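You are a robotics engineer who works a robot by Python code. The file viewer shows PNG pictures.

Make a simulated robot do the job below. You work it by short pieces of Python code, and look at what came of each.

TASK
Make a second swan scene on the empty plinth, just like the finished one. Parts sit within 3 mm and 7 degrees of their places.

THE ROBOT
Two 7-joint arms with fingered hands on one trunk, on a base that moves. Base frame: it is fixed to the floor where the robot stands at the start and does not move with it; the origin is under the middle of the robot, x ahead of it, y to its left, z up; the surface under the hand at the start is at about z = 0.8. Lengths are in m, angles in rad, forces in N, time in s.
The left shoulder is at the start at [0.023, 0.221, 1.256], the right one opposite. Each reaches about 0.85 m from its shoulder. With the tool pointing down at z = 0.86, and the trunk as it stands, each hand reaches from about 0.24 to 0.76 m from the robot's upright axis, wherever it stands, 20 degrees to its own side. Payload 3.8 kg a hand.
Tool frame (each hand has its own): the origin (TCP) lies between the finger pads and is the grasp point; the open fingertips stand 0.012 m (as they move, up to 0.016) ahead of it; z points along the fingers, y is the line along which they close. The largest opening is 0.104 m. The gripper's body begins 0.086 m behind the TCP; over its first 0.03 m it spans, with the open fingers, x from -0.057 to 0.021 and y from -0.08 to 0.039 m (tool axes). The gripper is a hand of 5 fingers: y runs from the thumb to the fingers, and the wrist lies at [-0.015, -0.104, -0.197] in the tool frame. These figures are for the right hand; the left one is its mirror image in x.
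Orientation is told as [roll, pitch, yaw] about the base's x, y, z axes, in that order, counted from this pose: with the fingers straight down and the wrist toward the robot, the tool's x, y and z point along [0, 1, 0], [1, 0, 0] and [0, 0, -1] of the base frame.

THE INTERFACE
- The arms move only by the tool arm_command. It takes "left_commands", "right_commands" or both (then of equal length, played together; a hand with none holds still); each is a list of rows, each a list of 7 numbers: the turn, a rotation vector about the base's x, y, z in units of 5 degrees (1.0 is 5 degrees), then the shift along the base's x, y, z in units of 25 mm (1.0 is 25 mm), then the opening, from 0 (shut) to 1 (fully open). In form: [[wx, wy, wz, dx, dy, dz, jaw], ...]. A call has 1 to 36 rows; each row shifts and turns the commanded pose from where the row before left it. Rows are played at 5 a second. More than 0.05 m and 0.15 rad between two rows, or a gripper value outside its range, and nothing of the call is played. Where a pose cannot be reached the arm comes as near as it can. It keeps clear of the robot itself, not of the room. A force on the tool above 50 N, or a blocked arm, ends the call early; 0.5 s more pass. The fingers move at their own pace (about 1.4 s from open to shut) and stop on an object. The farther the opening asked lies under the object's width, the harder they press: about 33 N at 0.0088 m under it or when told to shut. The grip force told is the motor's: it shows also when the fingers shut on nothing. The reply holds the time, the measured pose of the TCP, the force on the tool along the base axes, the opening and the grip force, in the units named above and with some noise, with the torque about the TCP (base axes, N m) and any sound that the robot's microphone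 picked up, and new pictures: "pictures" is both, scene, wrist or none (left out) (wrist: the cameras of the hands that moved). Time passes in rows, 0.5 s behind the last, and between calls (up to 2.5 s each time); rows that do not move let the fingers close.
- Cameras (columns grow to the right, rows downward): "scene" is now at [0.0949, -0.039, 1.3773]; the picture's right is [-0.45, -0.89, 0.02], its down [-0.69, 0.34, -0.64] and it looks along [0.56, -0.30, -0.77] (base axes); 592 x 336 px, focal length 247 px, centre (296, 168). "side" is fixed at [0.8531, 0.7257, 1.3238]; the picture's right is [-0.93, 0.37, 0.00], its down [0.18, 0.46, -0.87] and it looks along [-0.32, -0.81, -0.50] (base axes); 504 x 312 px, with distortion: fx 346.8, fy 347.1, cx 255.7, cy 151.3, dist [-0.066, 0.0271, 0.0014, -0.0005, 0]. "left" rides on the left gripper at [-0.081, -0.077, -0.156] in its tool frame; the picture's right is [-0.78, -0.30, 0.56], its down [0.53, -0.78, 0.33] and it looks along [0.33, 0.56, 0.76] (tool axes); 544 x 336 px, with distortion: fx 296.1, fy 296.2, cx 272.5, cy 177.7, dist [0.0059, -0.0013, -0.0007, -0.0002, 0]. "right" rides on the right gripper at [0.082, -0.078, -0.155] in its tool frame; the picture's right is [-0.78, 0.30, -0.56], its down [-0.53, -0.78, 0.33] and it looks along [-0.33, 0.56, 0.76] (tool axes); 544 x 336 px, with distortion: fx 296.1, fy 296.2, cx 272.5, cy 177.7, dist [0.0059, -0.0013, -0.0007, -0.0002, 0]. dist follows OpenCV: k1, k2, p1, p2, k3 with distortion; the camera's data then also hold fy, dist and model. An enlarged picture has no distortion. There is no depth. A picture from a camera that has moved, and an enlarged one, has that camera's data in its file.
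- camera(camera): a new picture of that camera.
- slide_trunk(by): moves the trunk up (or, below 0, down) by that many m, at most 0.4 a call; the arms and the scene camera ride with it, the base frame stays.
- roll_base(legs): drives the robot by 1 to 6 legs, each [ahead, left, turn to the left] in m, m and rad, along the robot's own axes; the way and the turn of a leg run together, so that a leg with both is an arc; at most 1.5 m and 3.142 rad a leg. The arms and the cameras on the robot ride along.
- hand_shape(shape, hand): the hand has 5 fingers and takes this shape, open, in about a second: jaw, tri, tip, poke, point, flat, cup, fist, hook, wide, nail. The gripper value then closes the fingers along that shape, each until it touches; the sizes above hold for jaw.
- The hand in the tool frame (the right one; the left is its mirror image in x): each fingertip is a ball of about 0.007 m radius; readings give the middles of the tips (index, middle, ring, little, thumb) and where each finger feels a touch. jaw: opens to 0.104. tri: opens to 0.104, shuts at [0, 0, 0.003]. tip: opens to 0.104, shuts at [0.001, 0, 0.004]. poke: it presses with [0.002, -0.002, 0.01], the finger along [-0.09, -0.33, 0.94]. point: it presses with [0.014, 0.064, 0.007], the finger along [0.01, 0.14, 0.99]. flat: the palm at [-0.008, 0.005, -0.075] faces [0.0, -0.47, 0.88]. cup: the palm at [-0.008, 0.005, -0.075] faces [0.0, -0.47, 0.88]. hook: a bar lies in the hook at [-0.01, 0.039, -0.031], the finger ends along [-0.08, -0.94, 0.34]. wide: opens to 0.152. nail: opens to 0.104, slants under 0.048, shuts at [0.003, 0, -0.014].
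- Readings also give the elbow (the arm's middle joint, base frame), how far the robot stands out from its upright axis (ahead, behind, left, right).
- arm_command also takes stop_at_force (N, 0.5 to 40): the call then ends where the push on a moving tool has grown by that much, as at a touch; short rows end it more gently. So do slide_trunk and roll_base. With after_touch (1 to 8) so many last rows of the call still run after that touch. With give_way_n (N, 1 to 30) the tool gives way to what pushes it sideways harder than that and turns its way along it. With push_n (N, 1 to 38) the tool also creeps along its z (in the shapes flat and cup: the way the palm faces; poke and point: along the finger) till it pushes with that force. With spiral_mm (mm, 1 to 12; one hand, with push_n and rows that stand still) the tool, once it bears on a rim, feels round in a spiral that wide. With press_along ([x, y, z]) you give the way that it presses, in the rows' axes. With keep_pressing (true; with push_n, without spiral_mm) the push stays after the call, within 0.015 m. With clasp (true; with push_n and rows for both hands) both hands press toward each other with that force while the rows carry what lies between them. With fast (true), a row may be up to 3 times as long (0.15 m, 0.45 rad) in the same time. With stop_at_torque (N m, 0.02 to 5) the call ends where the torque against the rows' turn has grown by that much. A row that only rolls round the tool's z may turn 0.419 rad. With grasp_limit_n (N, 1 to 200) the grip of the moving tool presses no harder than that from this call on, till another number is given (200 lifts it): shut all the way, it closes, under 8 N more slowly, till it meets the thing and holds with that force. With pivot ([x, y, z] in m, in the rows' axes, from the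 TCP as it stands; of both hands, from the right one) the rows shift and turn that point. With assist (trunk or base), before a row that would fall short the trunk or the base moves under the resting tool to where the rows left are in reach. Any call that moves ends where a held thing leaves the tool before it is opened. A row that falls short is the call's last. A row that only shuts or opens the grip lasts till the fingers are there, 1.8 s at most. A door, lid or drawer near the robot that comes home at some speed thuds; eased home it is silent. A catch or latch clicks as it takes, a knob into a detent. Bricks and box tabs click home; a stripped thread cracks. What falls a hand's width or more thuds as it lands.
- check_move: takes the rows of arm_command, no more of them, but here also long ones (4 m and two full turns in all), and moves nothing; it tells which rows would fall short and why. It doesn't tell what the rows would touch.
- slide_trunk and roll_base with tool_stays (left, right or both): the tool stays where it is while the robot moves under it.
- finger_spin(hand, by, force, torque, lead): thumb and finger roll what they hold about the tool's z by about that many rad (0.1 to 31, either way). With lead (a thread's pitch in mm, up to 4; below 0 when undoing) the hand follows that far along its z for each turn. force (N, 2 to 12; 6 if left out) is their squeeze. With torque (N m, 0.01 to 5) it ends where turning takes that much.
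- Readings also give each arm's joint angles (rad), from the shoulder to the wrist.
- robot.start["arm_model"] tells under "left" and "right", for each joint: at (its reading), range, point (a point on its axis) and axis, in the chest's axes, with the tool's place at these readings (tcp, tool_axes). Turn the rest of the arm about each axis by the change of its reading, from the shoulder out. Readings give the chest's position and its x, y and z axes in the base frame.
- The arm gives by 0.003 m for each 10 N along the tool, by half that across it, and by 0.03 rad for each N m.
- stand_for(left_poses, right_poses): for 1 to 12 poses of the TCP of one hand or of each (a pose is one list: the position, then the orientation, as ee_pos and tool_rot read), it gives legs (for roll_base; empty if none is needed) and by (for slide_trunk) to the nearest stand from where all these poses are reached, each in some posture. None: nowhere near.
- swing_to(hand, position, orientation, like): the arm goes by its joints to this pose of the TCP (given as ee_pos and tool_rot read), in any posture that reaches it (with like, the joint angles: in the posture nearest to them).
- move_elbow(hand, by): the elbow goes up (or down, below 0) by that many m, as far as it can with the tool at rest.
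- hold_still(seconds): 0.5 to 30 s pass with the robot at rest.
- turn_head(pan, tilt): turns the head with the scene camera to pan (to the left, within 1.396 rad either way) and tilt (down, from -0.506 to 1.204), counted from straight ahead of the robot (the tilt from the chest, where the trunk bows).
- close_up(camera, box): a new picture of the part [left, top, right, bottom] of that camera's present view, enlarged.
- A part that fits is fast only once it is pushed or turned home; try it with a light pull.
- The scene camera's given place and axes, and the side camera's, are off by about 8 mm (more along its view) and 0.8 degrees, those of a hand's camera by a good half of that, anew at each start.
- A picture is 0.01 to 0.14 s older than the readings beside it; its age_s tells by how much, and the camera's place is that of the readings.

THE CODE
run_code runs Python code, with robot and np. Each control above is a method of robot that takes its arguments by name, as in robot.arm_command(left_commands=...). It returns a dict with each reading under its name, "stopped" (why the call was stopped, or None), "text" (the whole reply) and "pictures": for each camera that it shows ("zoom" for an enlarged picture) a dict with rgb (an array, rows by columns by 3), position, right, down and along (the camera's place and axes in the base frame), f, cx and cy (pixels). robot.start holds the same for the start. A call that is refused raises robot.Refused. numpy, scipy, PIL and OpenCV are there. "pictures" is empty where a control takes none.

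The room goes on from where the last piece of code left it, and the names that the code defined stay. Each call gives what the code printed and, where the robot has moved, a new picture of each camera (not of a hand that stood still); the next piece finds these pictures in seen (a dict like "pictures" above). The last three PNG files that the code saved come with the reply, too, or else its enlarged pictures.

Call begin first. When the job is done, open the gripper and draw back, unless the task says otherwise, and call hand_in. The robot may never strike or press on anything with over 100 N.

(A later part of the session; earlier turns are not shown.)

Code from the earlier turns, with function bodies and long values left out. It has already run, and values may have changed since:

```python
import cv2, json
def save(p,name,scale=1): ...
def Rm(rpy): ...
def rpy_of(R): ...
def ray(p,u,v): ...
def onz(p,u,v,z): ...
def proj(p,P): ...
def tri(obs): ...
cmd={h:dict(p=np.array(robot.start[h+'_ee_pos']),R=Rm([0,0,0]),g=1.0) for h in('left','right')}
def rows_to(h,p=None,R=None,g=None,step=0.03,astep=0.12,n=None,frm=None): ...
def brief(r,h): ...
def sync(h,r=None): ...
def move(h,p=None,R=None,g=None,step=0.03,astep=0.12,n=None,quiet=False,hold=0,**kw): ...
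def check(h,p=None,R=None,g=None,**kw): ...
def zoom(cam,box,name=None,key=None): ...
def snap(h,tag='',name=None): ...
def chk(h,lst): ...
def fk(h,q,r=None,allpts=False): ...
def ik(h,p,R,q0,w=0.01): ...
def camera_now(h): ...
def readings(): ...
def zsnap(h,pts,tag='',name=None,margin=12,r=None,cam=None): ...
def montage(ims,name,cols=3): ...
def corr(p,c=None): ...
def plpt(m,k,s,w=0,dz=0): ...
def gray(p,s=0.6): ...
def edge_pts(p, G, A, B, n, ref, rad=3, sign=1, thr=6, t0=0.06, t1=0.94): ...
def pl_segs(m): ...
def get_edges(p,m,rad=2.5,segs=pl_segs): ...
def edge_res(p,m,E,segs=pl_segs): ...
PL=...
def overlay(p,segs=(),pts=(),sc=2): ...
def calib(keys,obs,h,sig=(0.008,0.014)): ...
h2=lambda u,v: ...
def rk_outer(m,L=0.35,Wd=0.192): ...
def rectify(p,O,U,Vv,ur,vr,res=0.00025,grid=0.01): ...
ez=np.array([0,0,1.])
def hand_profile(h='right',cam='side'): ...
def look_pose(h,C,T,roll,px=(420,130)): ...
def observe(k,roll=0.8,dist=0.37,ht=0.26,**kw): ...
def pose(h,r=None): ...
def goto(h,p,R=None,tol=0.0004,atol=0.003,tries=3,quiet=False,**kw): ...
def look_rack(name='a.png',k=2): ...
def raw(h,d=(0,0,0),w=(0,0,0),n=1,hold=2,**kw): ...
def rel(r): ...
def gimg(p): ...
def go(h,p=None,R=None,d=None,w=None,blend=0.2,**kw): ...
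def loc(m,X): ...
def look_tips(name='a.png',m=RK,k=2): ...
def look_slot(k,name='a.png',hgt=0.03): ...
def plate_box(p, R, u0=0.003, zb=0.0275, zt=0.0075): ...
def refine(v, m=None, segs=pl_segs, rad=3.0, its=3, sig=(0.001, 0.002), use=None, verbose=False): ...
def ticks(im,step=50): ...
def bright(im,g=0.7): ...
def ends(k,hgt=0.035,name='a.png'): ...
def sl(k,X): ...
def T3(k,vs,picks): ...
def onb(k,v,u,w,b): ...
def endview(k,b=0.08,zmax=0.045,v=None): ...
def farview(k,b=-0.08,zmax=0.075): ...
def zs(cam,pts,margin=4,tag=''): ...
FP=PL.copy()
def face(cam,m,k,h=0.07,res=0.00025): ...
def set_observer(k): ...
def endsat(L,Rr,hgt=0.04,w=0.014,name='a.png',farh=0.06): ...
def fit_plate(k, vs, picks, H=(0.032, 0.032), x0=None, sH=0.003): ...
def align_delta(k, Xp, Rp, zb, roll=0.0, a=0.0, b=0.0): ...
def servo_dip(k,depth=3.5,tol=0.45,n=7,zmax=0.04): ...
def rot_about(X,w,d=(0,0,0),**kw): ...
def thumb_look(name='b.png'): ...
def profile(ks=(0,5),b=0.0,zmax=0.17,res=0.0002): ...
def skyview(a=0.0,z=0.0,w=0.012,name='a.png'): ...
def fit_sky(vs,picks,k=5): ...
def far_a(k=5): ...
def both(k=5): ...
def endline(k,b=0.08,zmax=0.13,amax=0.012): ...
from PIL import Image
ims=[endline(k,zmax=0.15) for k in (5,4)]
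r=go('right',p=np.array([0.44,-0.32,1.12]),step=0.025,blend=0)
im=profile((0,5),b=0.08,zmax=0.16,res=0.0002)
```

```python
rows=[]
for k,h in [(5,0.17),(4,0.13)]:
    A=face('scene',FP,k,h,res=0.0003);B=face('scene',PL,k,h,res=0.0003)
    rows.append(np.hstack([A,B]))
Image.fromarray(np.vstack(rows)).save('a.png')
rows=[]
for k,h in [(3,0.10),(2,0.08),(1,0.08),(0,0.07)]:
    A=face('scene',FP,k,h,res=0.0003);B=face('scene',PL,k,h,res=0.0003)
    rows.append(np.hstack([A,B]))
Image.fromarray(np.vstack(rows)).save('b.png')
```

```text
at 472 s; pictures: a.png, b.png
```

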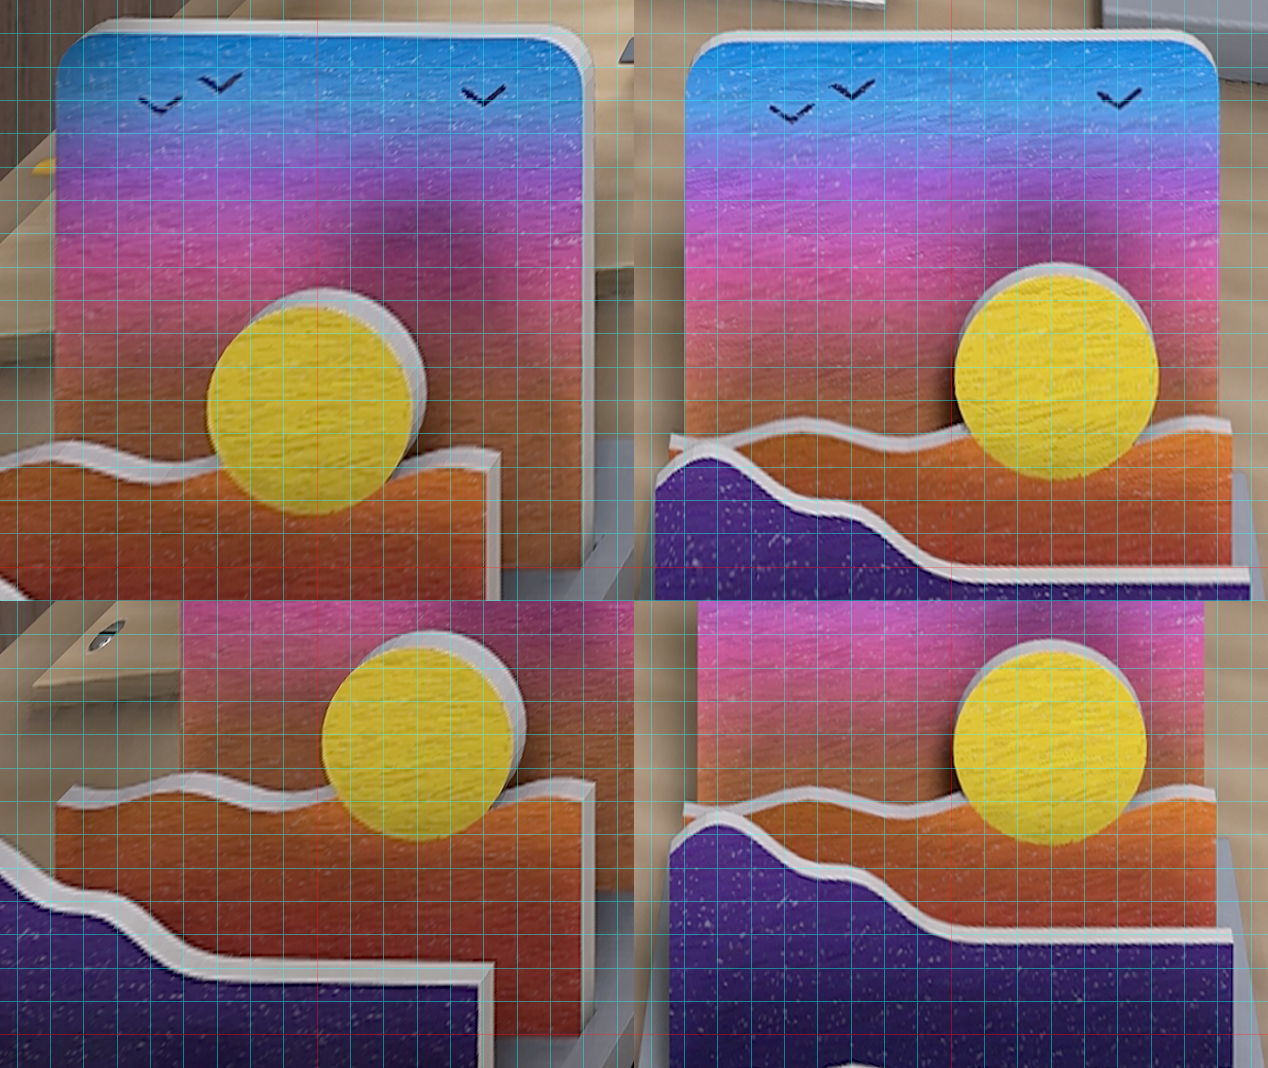

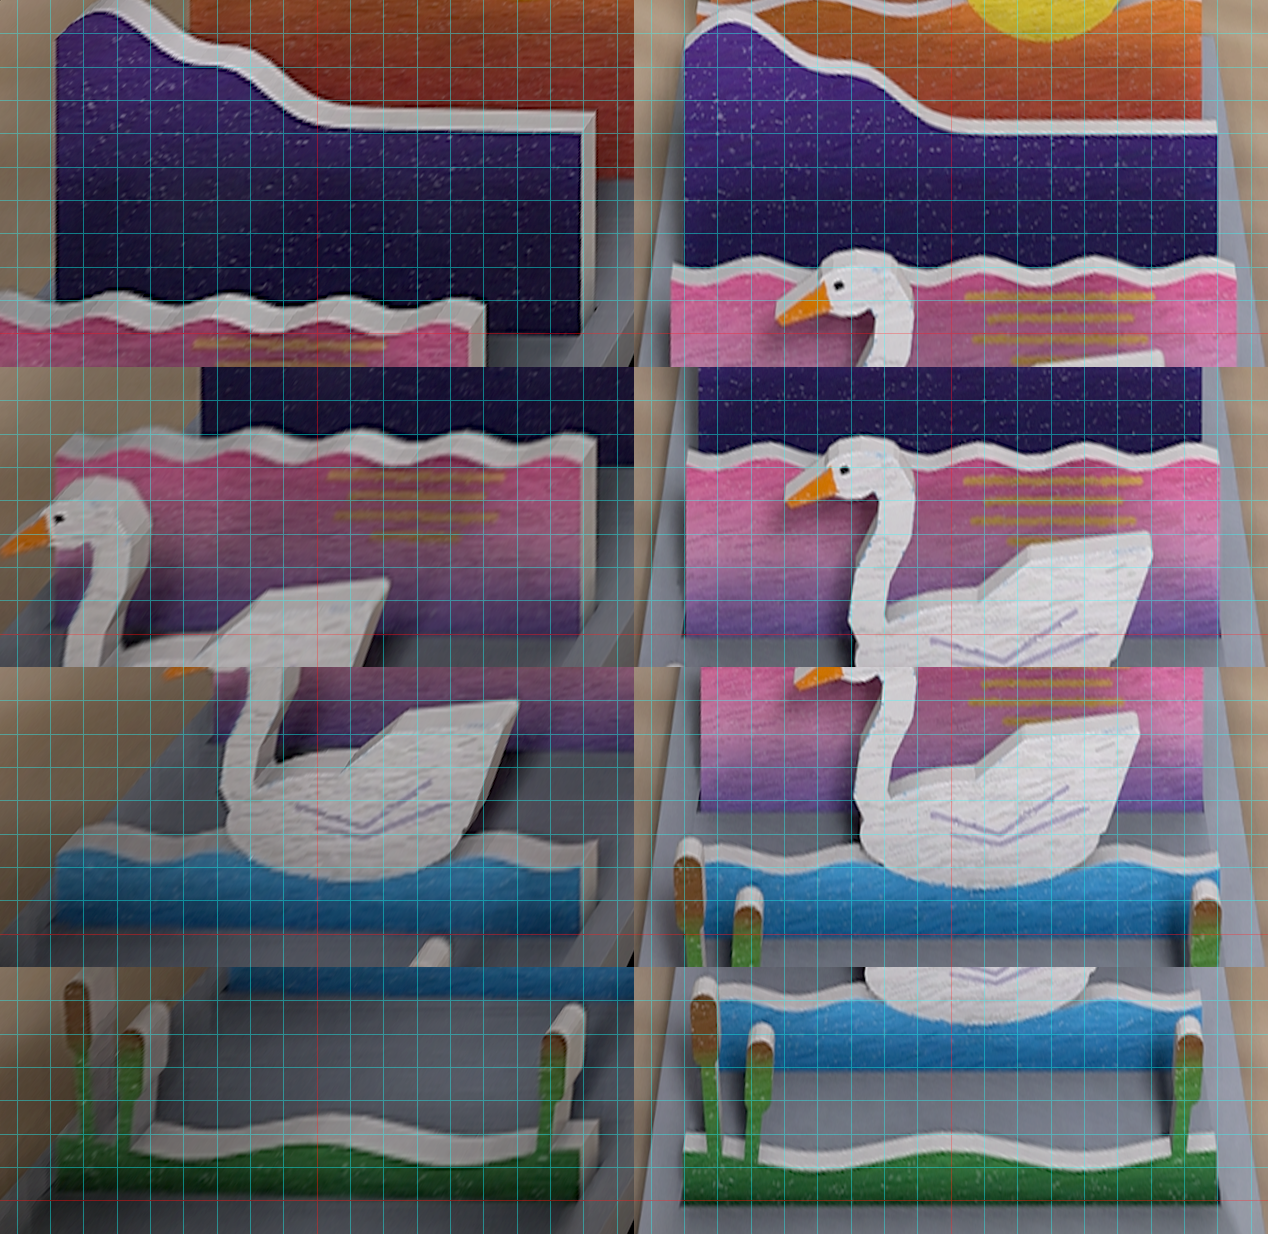

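```python
pL,RL=pose('left')
print(pL, cmd['left']['p'])
print(chk('left',[(pL+np.array([0,0,0.09]),RL),(np.array([0.50,0.30,1.17]),RL)]))
print(chk('left',[(pL+np.array([0,0,0.09]),RL),(np.array([0.52,0.22,1.18]),RL)]))
```

```text
[0.5837 0.1291 1.0332] [0.582  0.1294 1.0347]
6 every row is in reach
None
5 every row is in reach
None
at 472 s; pictures: scene, side
```

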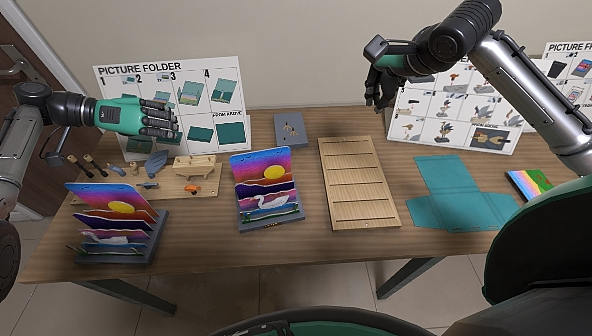

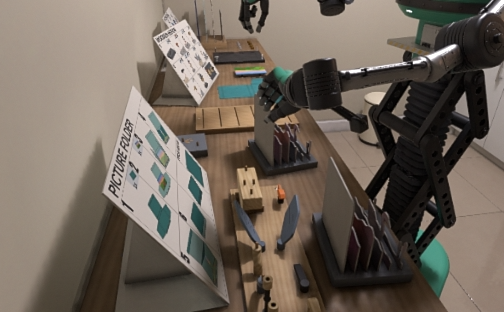

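```python
r=go('left',d=[0,0,0.09],step=0.015,blend=0,hold=0,stop_at_force=8)
if not r['stopped']:
    r=go('left',p=np.array([0.52,0.22,1.18]),step=0.02,blend=0)
    r=move('left',g=1.0,hold=6)
r=move('right',g=1.0,hold=6)
def boxpts(m,zmax=0.17):
    a_=np.array([np.cos(m[3]),np.sin(m[3]),0]);b_=np.array([-a_[1],a_[0],0]);O=plpt(m,2.5,0)
    return [O+a*a_+b*b_+z*ez for a in(-0.085,0.085) for b in(-0.105,0.105) for z in(-0.03,zmax)]
ims=[]
for cam in('scene','side'):
    for m in(FP,PL):
        v=zs(cam,boxpts(m),2); ims.append(np.pad(bright(v['rgb']),((0,340-v['rgb'].shape[0]),(0,600-v['rgb'].shape[1]),(0,0))))
montage(ims,'a.png',2)
```

```text
left t 475.6 stop None pos [0.5838, 0.1295, 1.1259] rot [0.683, -0.308, -2.239] F [0.4, 0.1, -0.2] T [0.01, 0.0, 0.01] gap 0.0108 gf 0.1
left t 477.7 stop None pos [0.5204, 0.2205, 1.1815] rot [0.683, -0.308, -2.239] F [0.5, -0.6, 0.1] T [-0.04, 0.0, 0.02] gap 0.0108 gf 0.1
left t 484.0 stop None pos [0.5201, 0.2208, 1.1816] rot [0.683, -0.308, -2.239] F [0.7, 0.4, -0.7] T [0.0, 0.02, 0.0] gap 0.0967 gf 0.0
right t 490.4 stop None pos [0.4391, -0.3197, 1.1204] rot [0.003, -0.028, -0.096] F [-0.5, 0.1, 0.5] T [-0.01, 0.03, -0.01] gap 0.0967 gf 0.2
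at 492 s; pictures: scene, right, left, side, a.png
```

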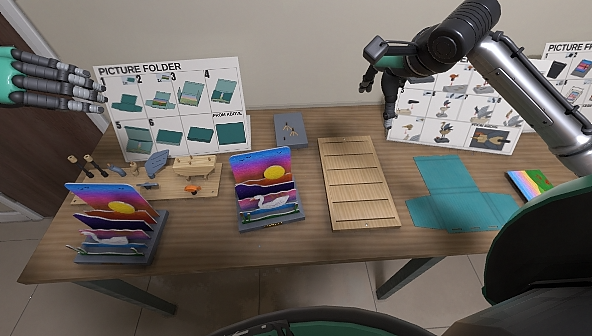

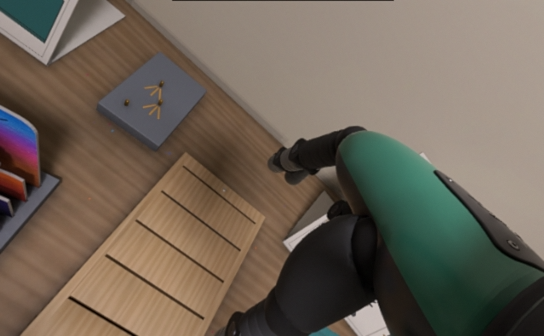

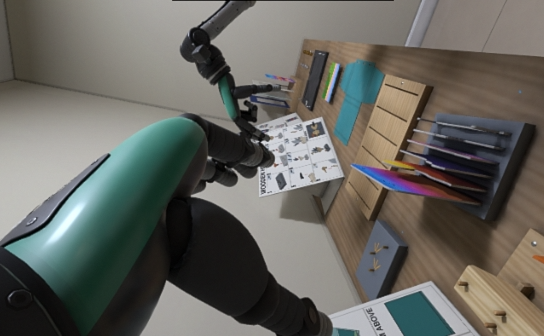

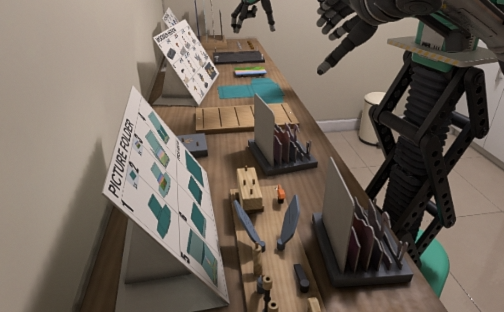

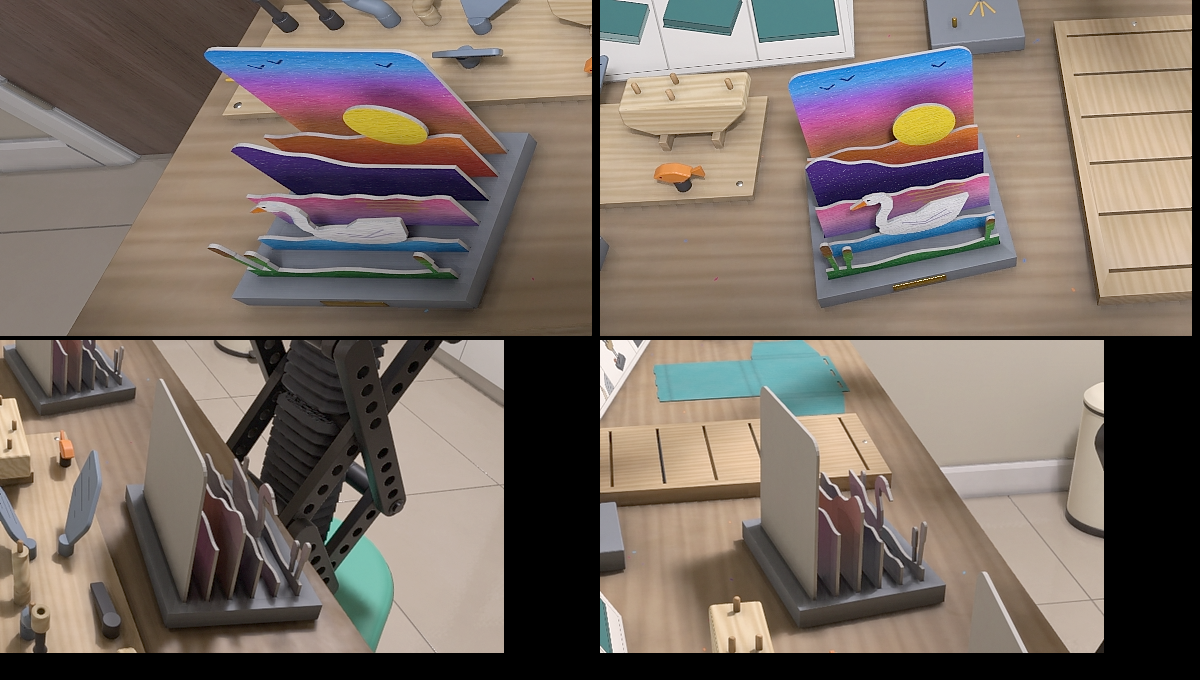

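```python
r=robot.hold_still(seconds=2)
s0=robot.start['pictures']['side']['rgb']; s1=robot.camera(camera='side')['pictures']['side']['rgb']
a=cv2.GaussianBlur(s0.astype(np.float32),(0,0),0.8);b=cv2.GaussianBlur(s1.astype(np.float32),(0,0),0.8)
b*=np.median(a)/np.median(b)
d=np.clip(np.abs(a-b)*4,0,255).astype(np.uint8)
up=lambda x:cv2.resize(x,None,fx=1.4,fy=1.4,interpolation=cv2.INTER_CUBIC)
Image.fromarray(np.vstack([np.hstack([up(s0),up(s1)]),np.hstack([up(d),up(np.zeros_like(d))])])).save('a.png')
im=profile((0,5),b=0.08,zmax=0.16,res=0.0003)
Image.fromarray(im).save('b.png')
```

```text
at 497 s; pictures: scene, side, a.png, b.png
```

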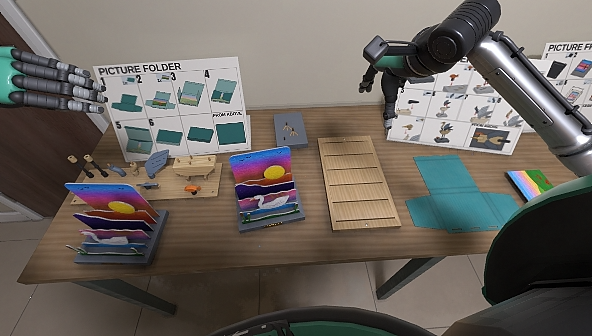

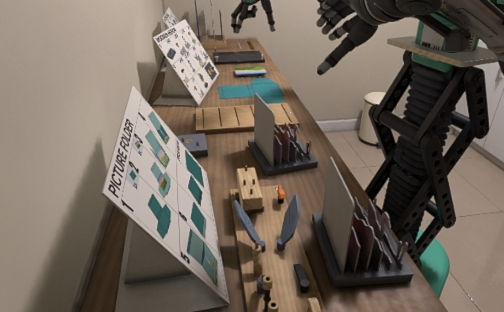

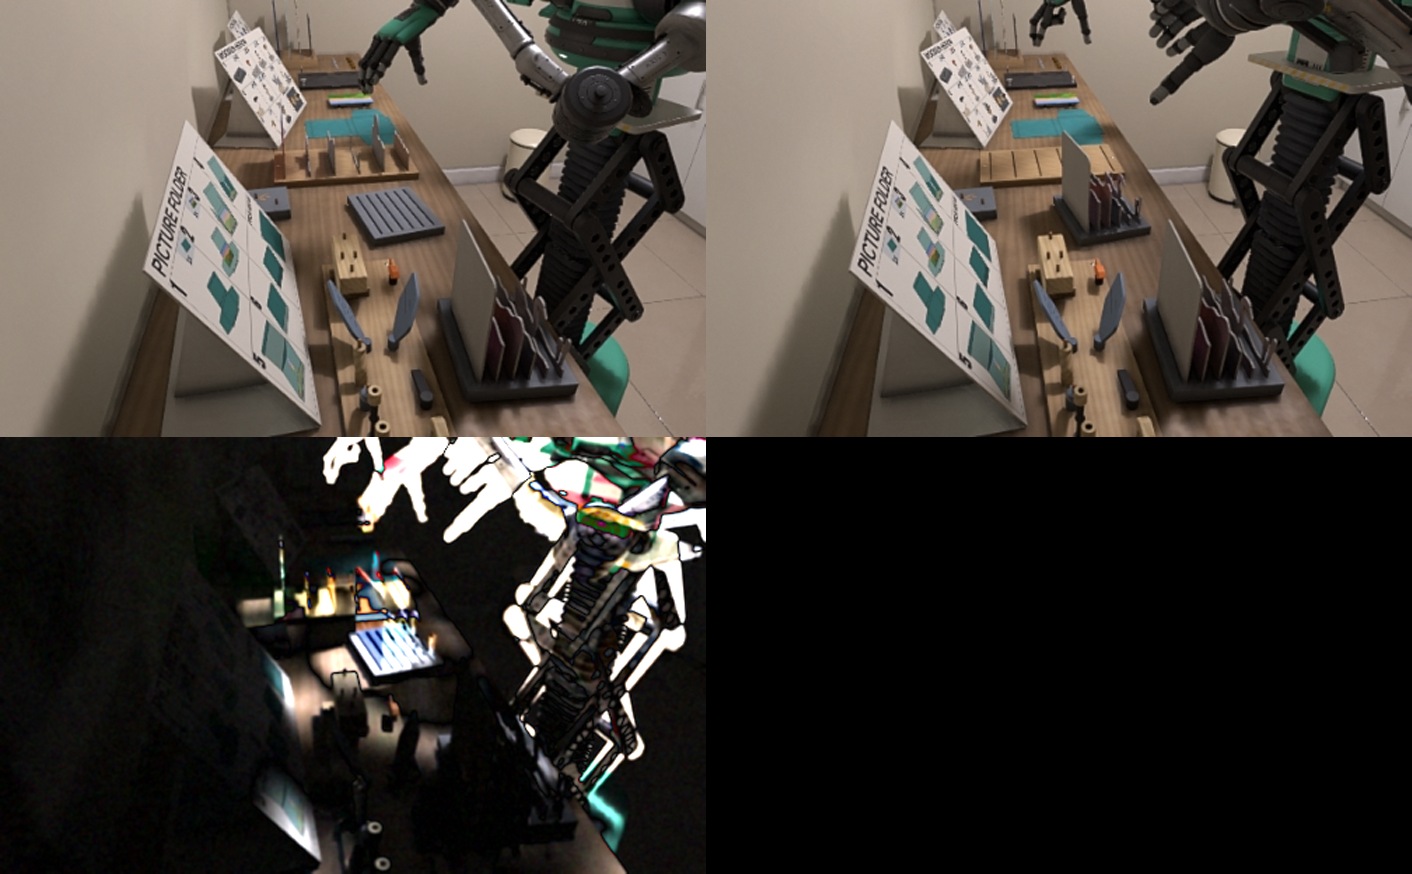

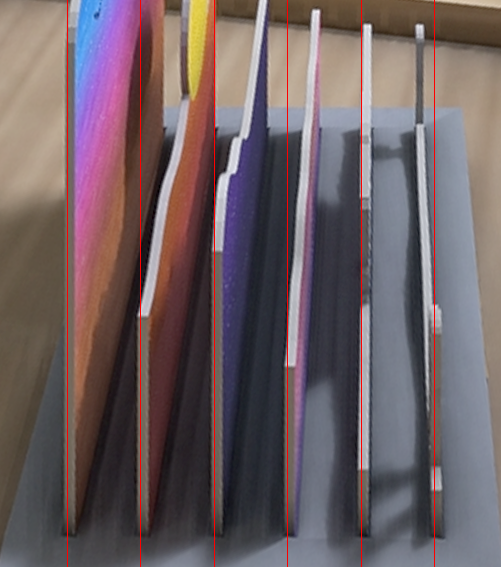

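Request:
hand_in()

```text
Handed in.
```

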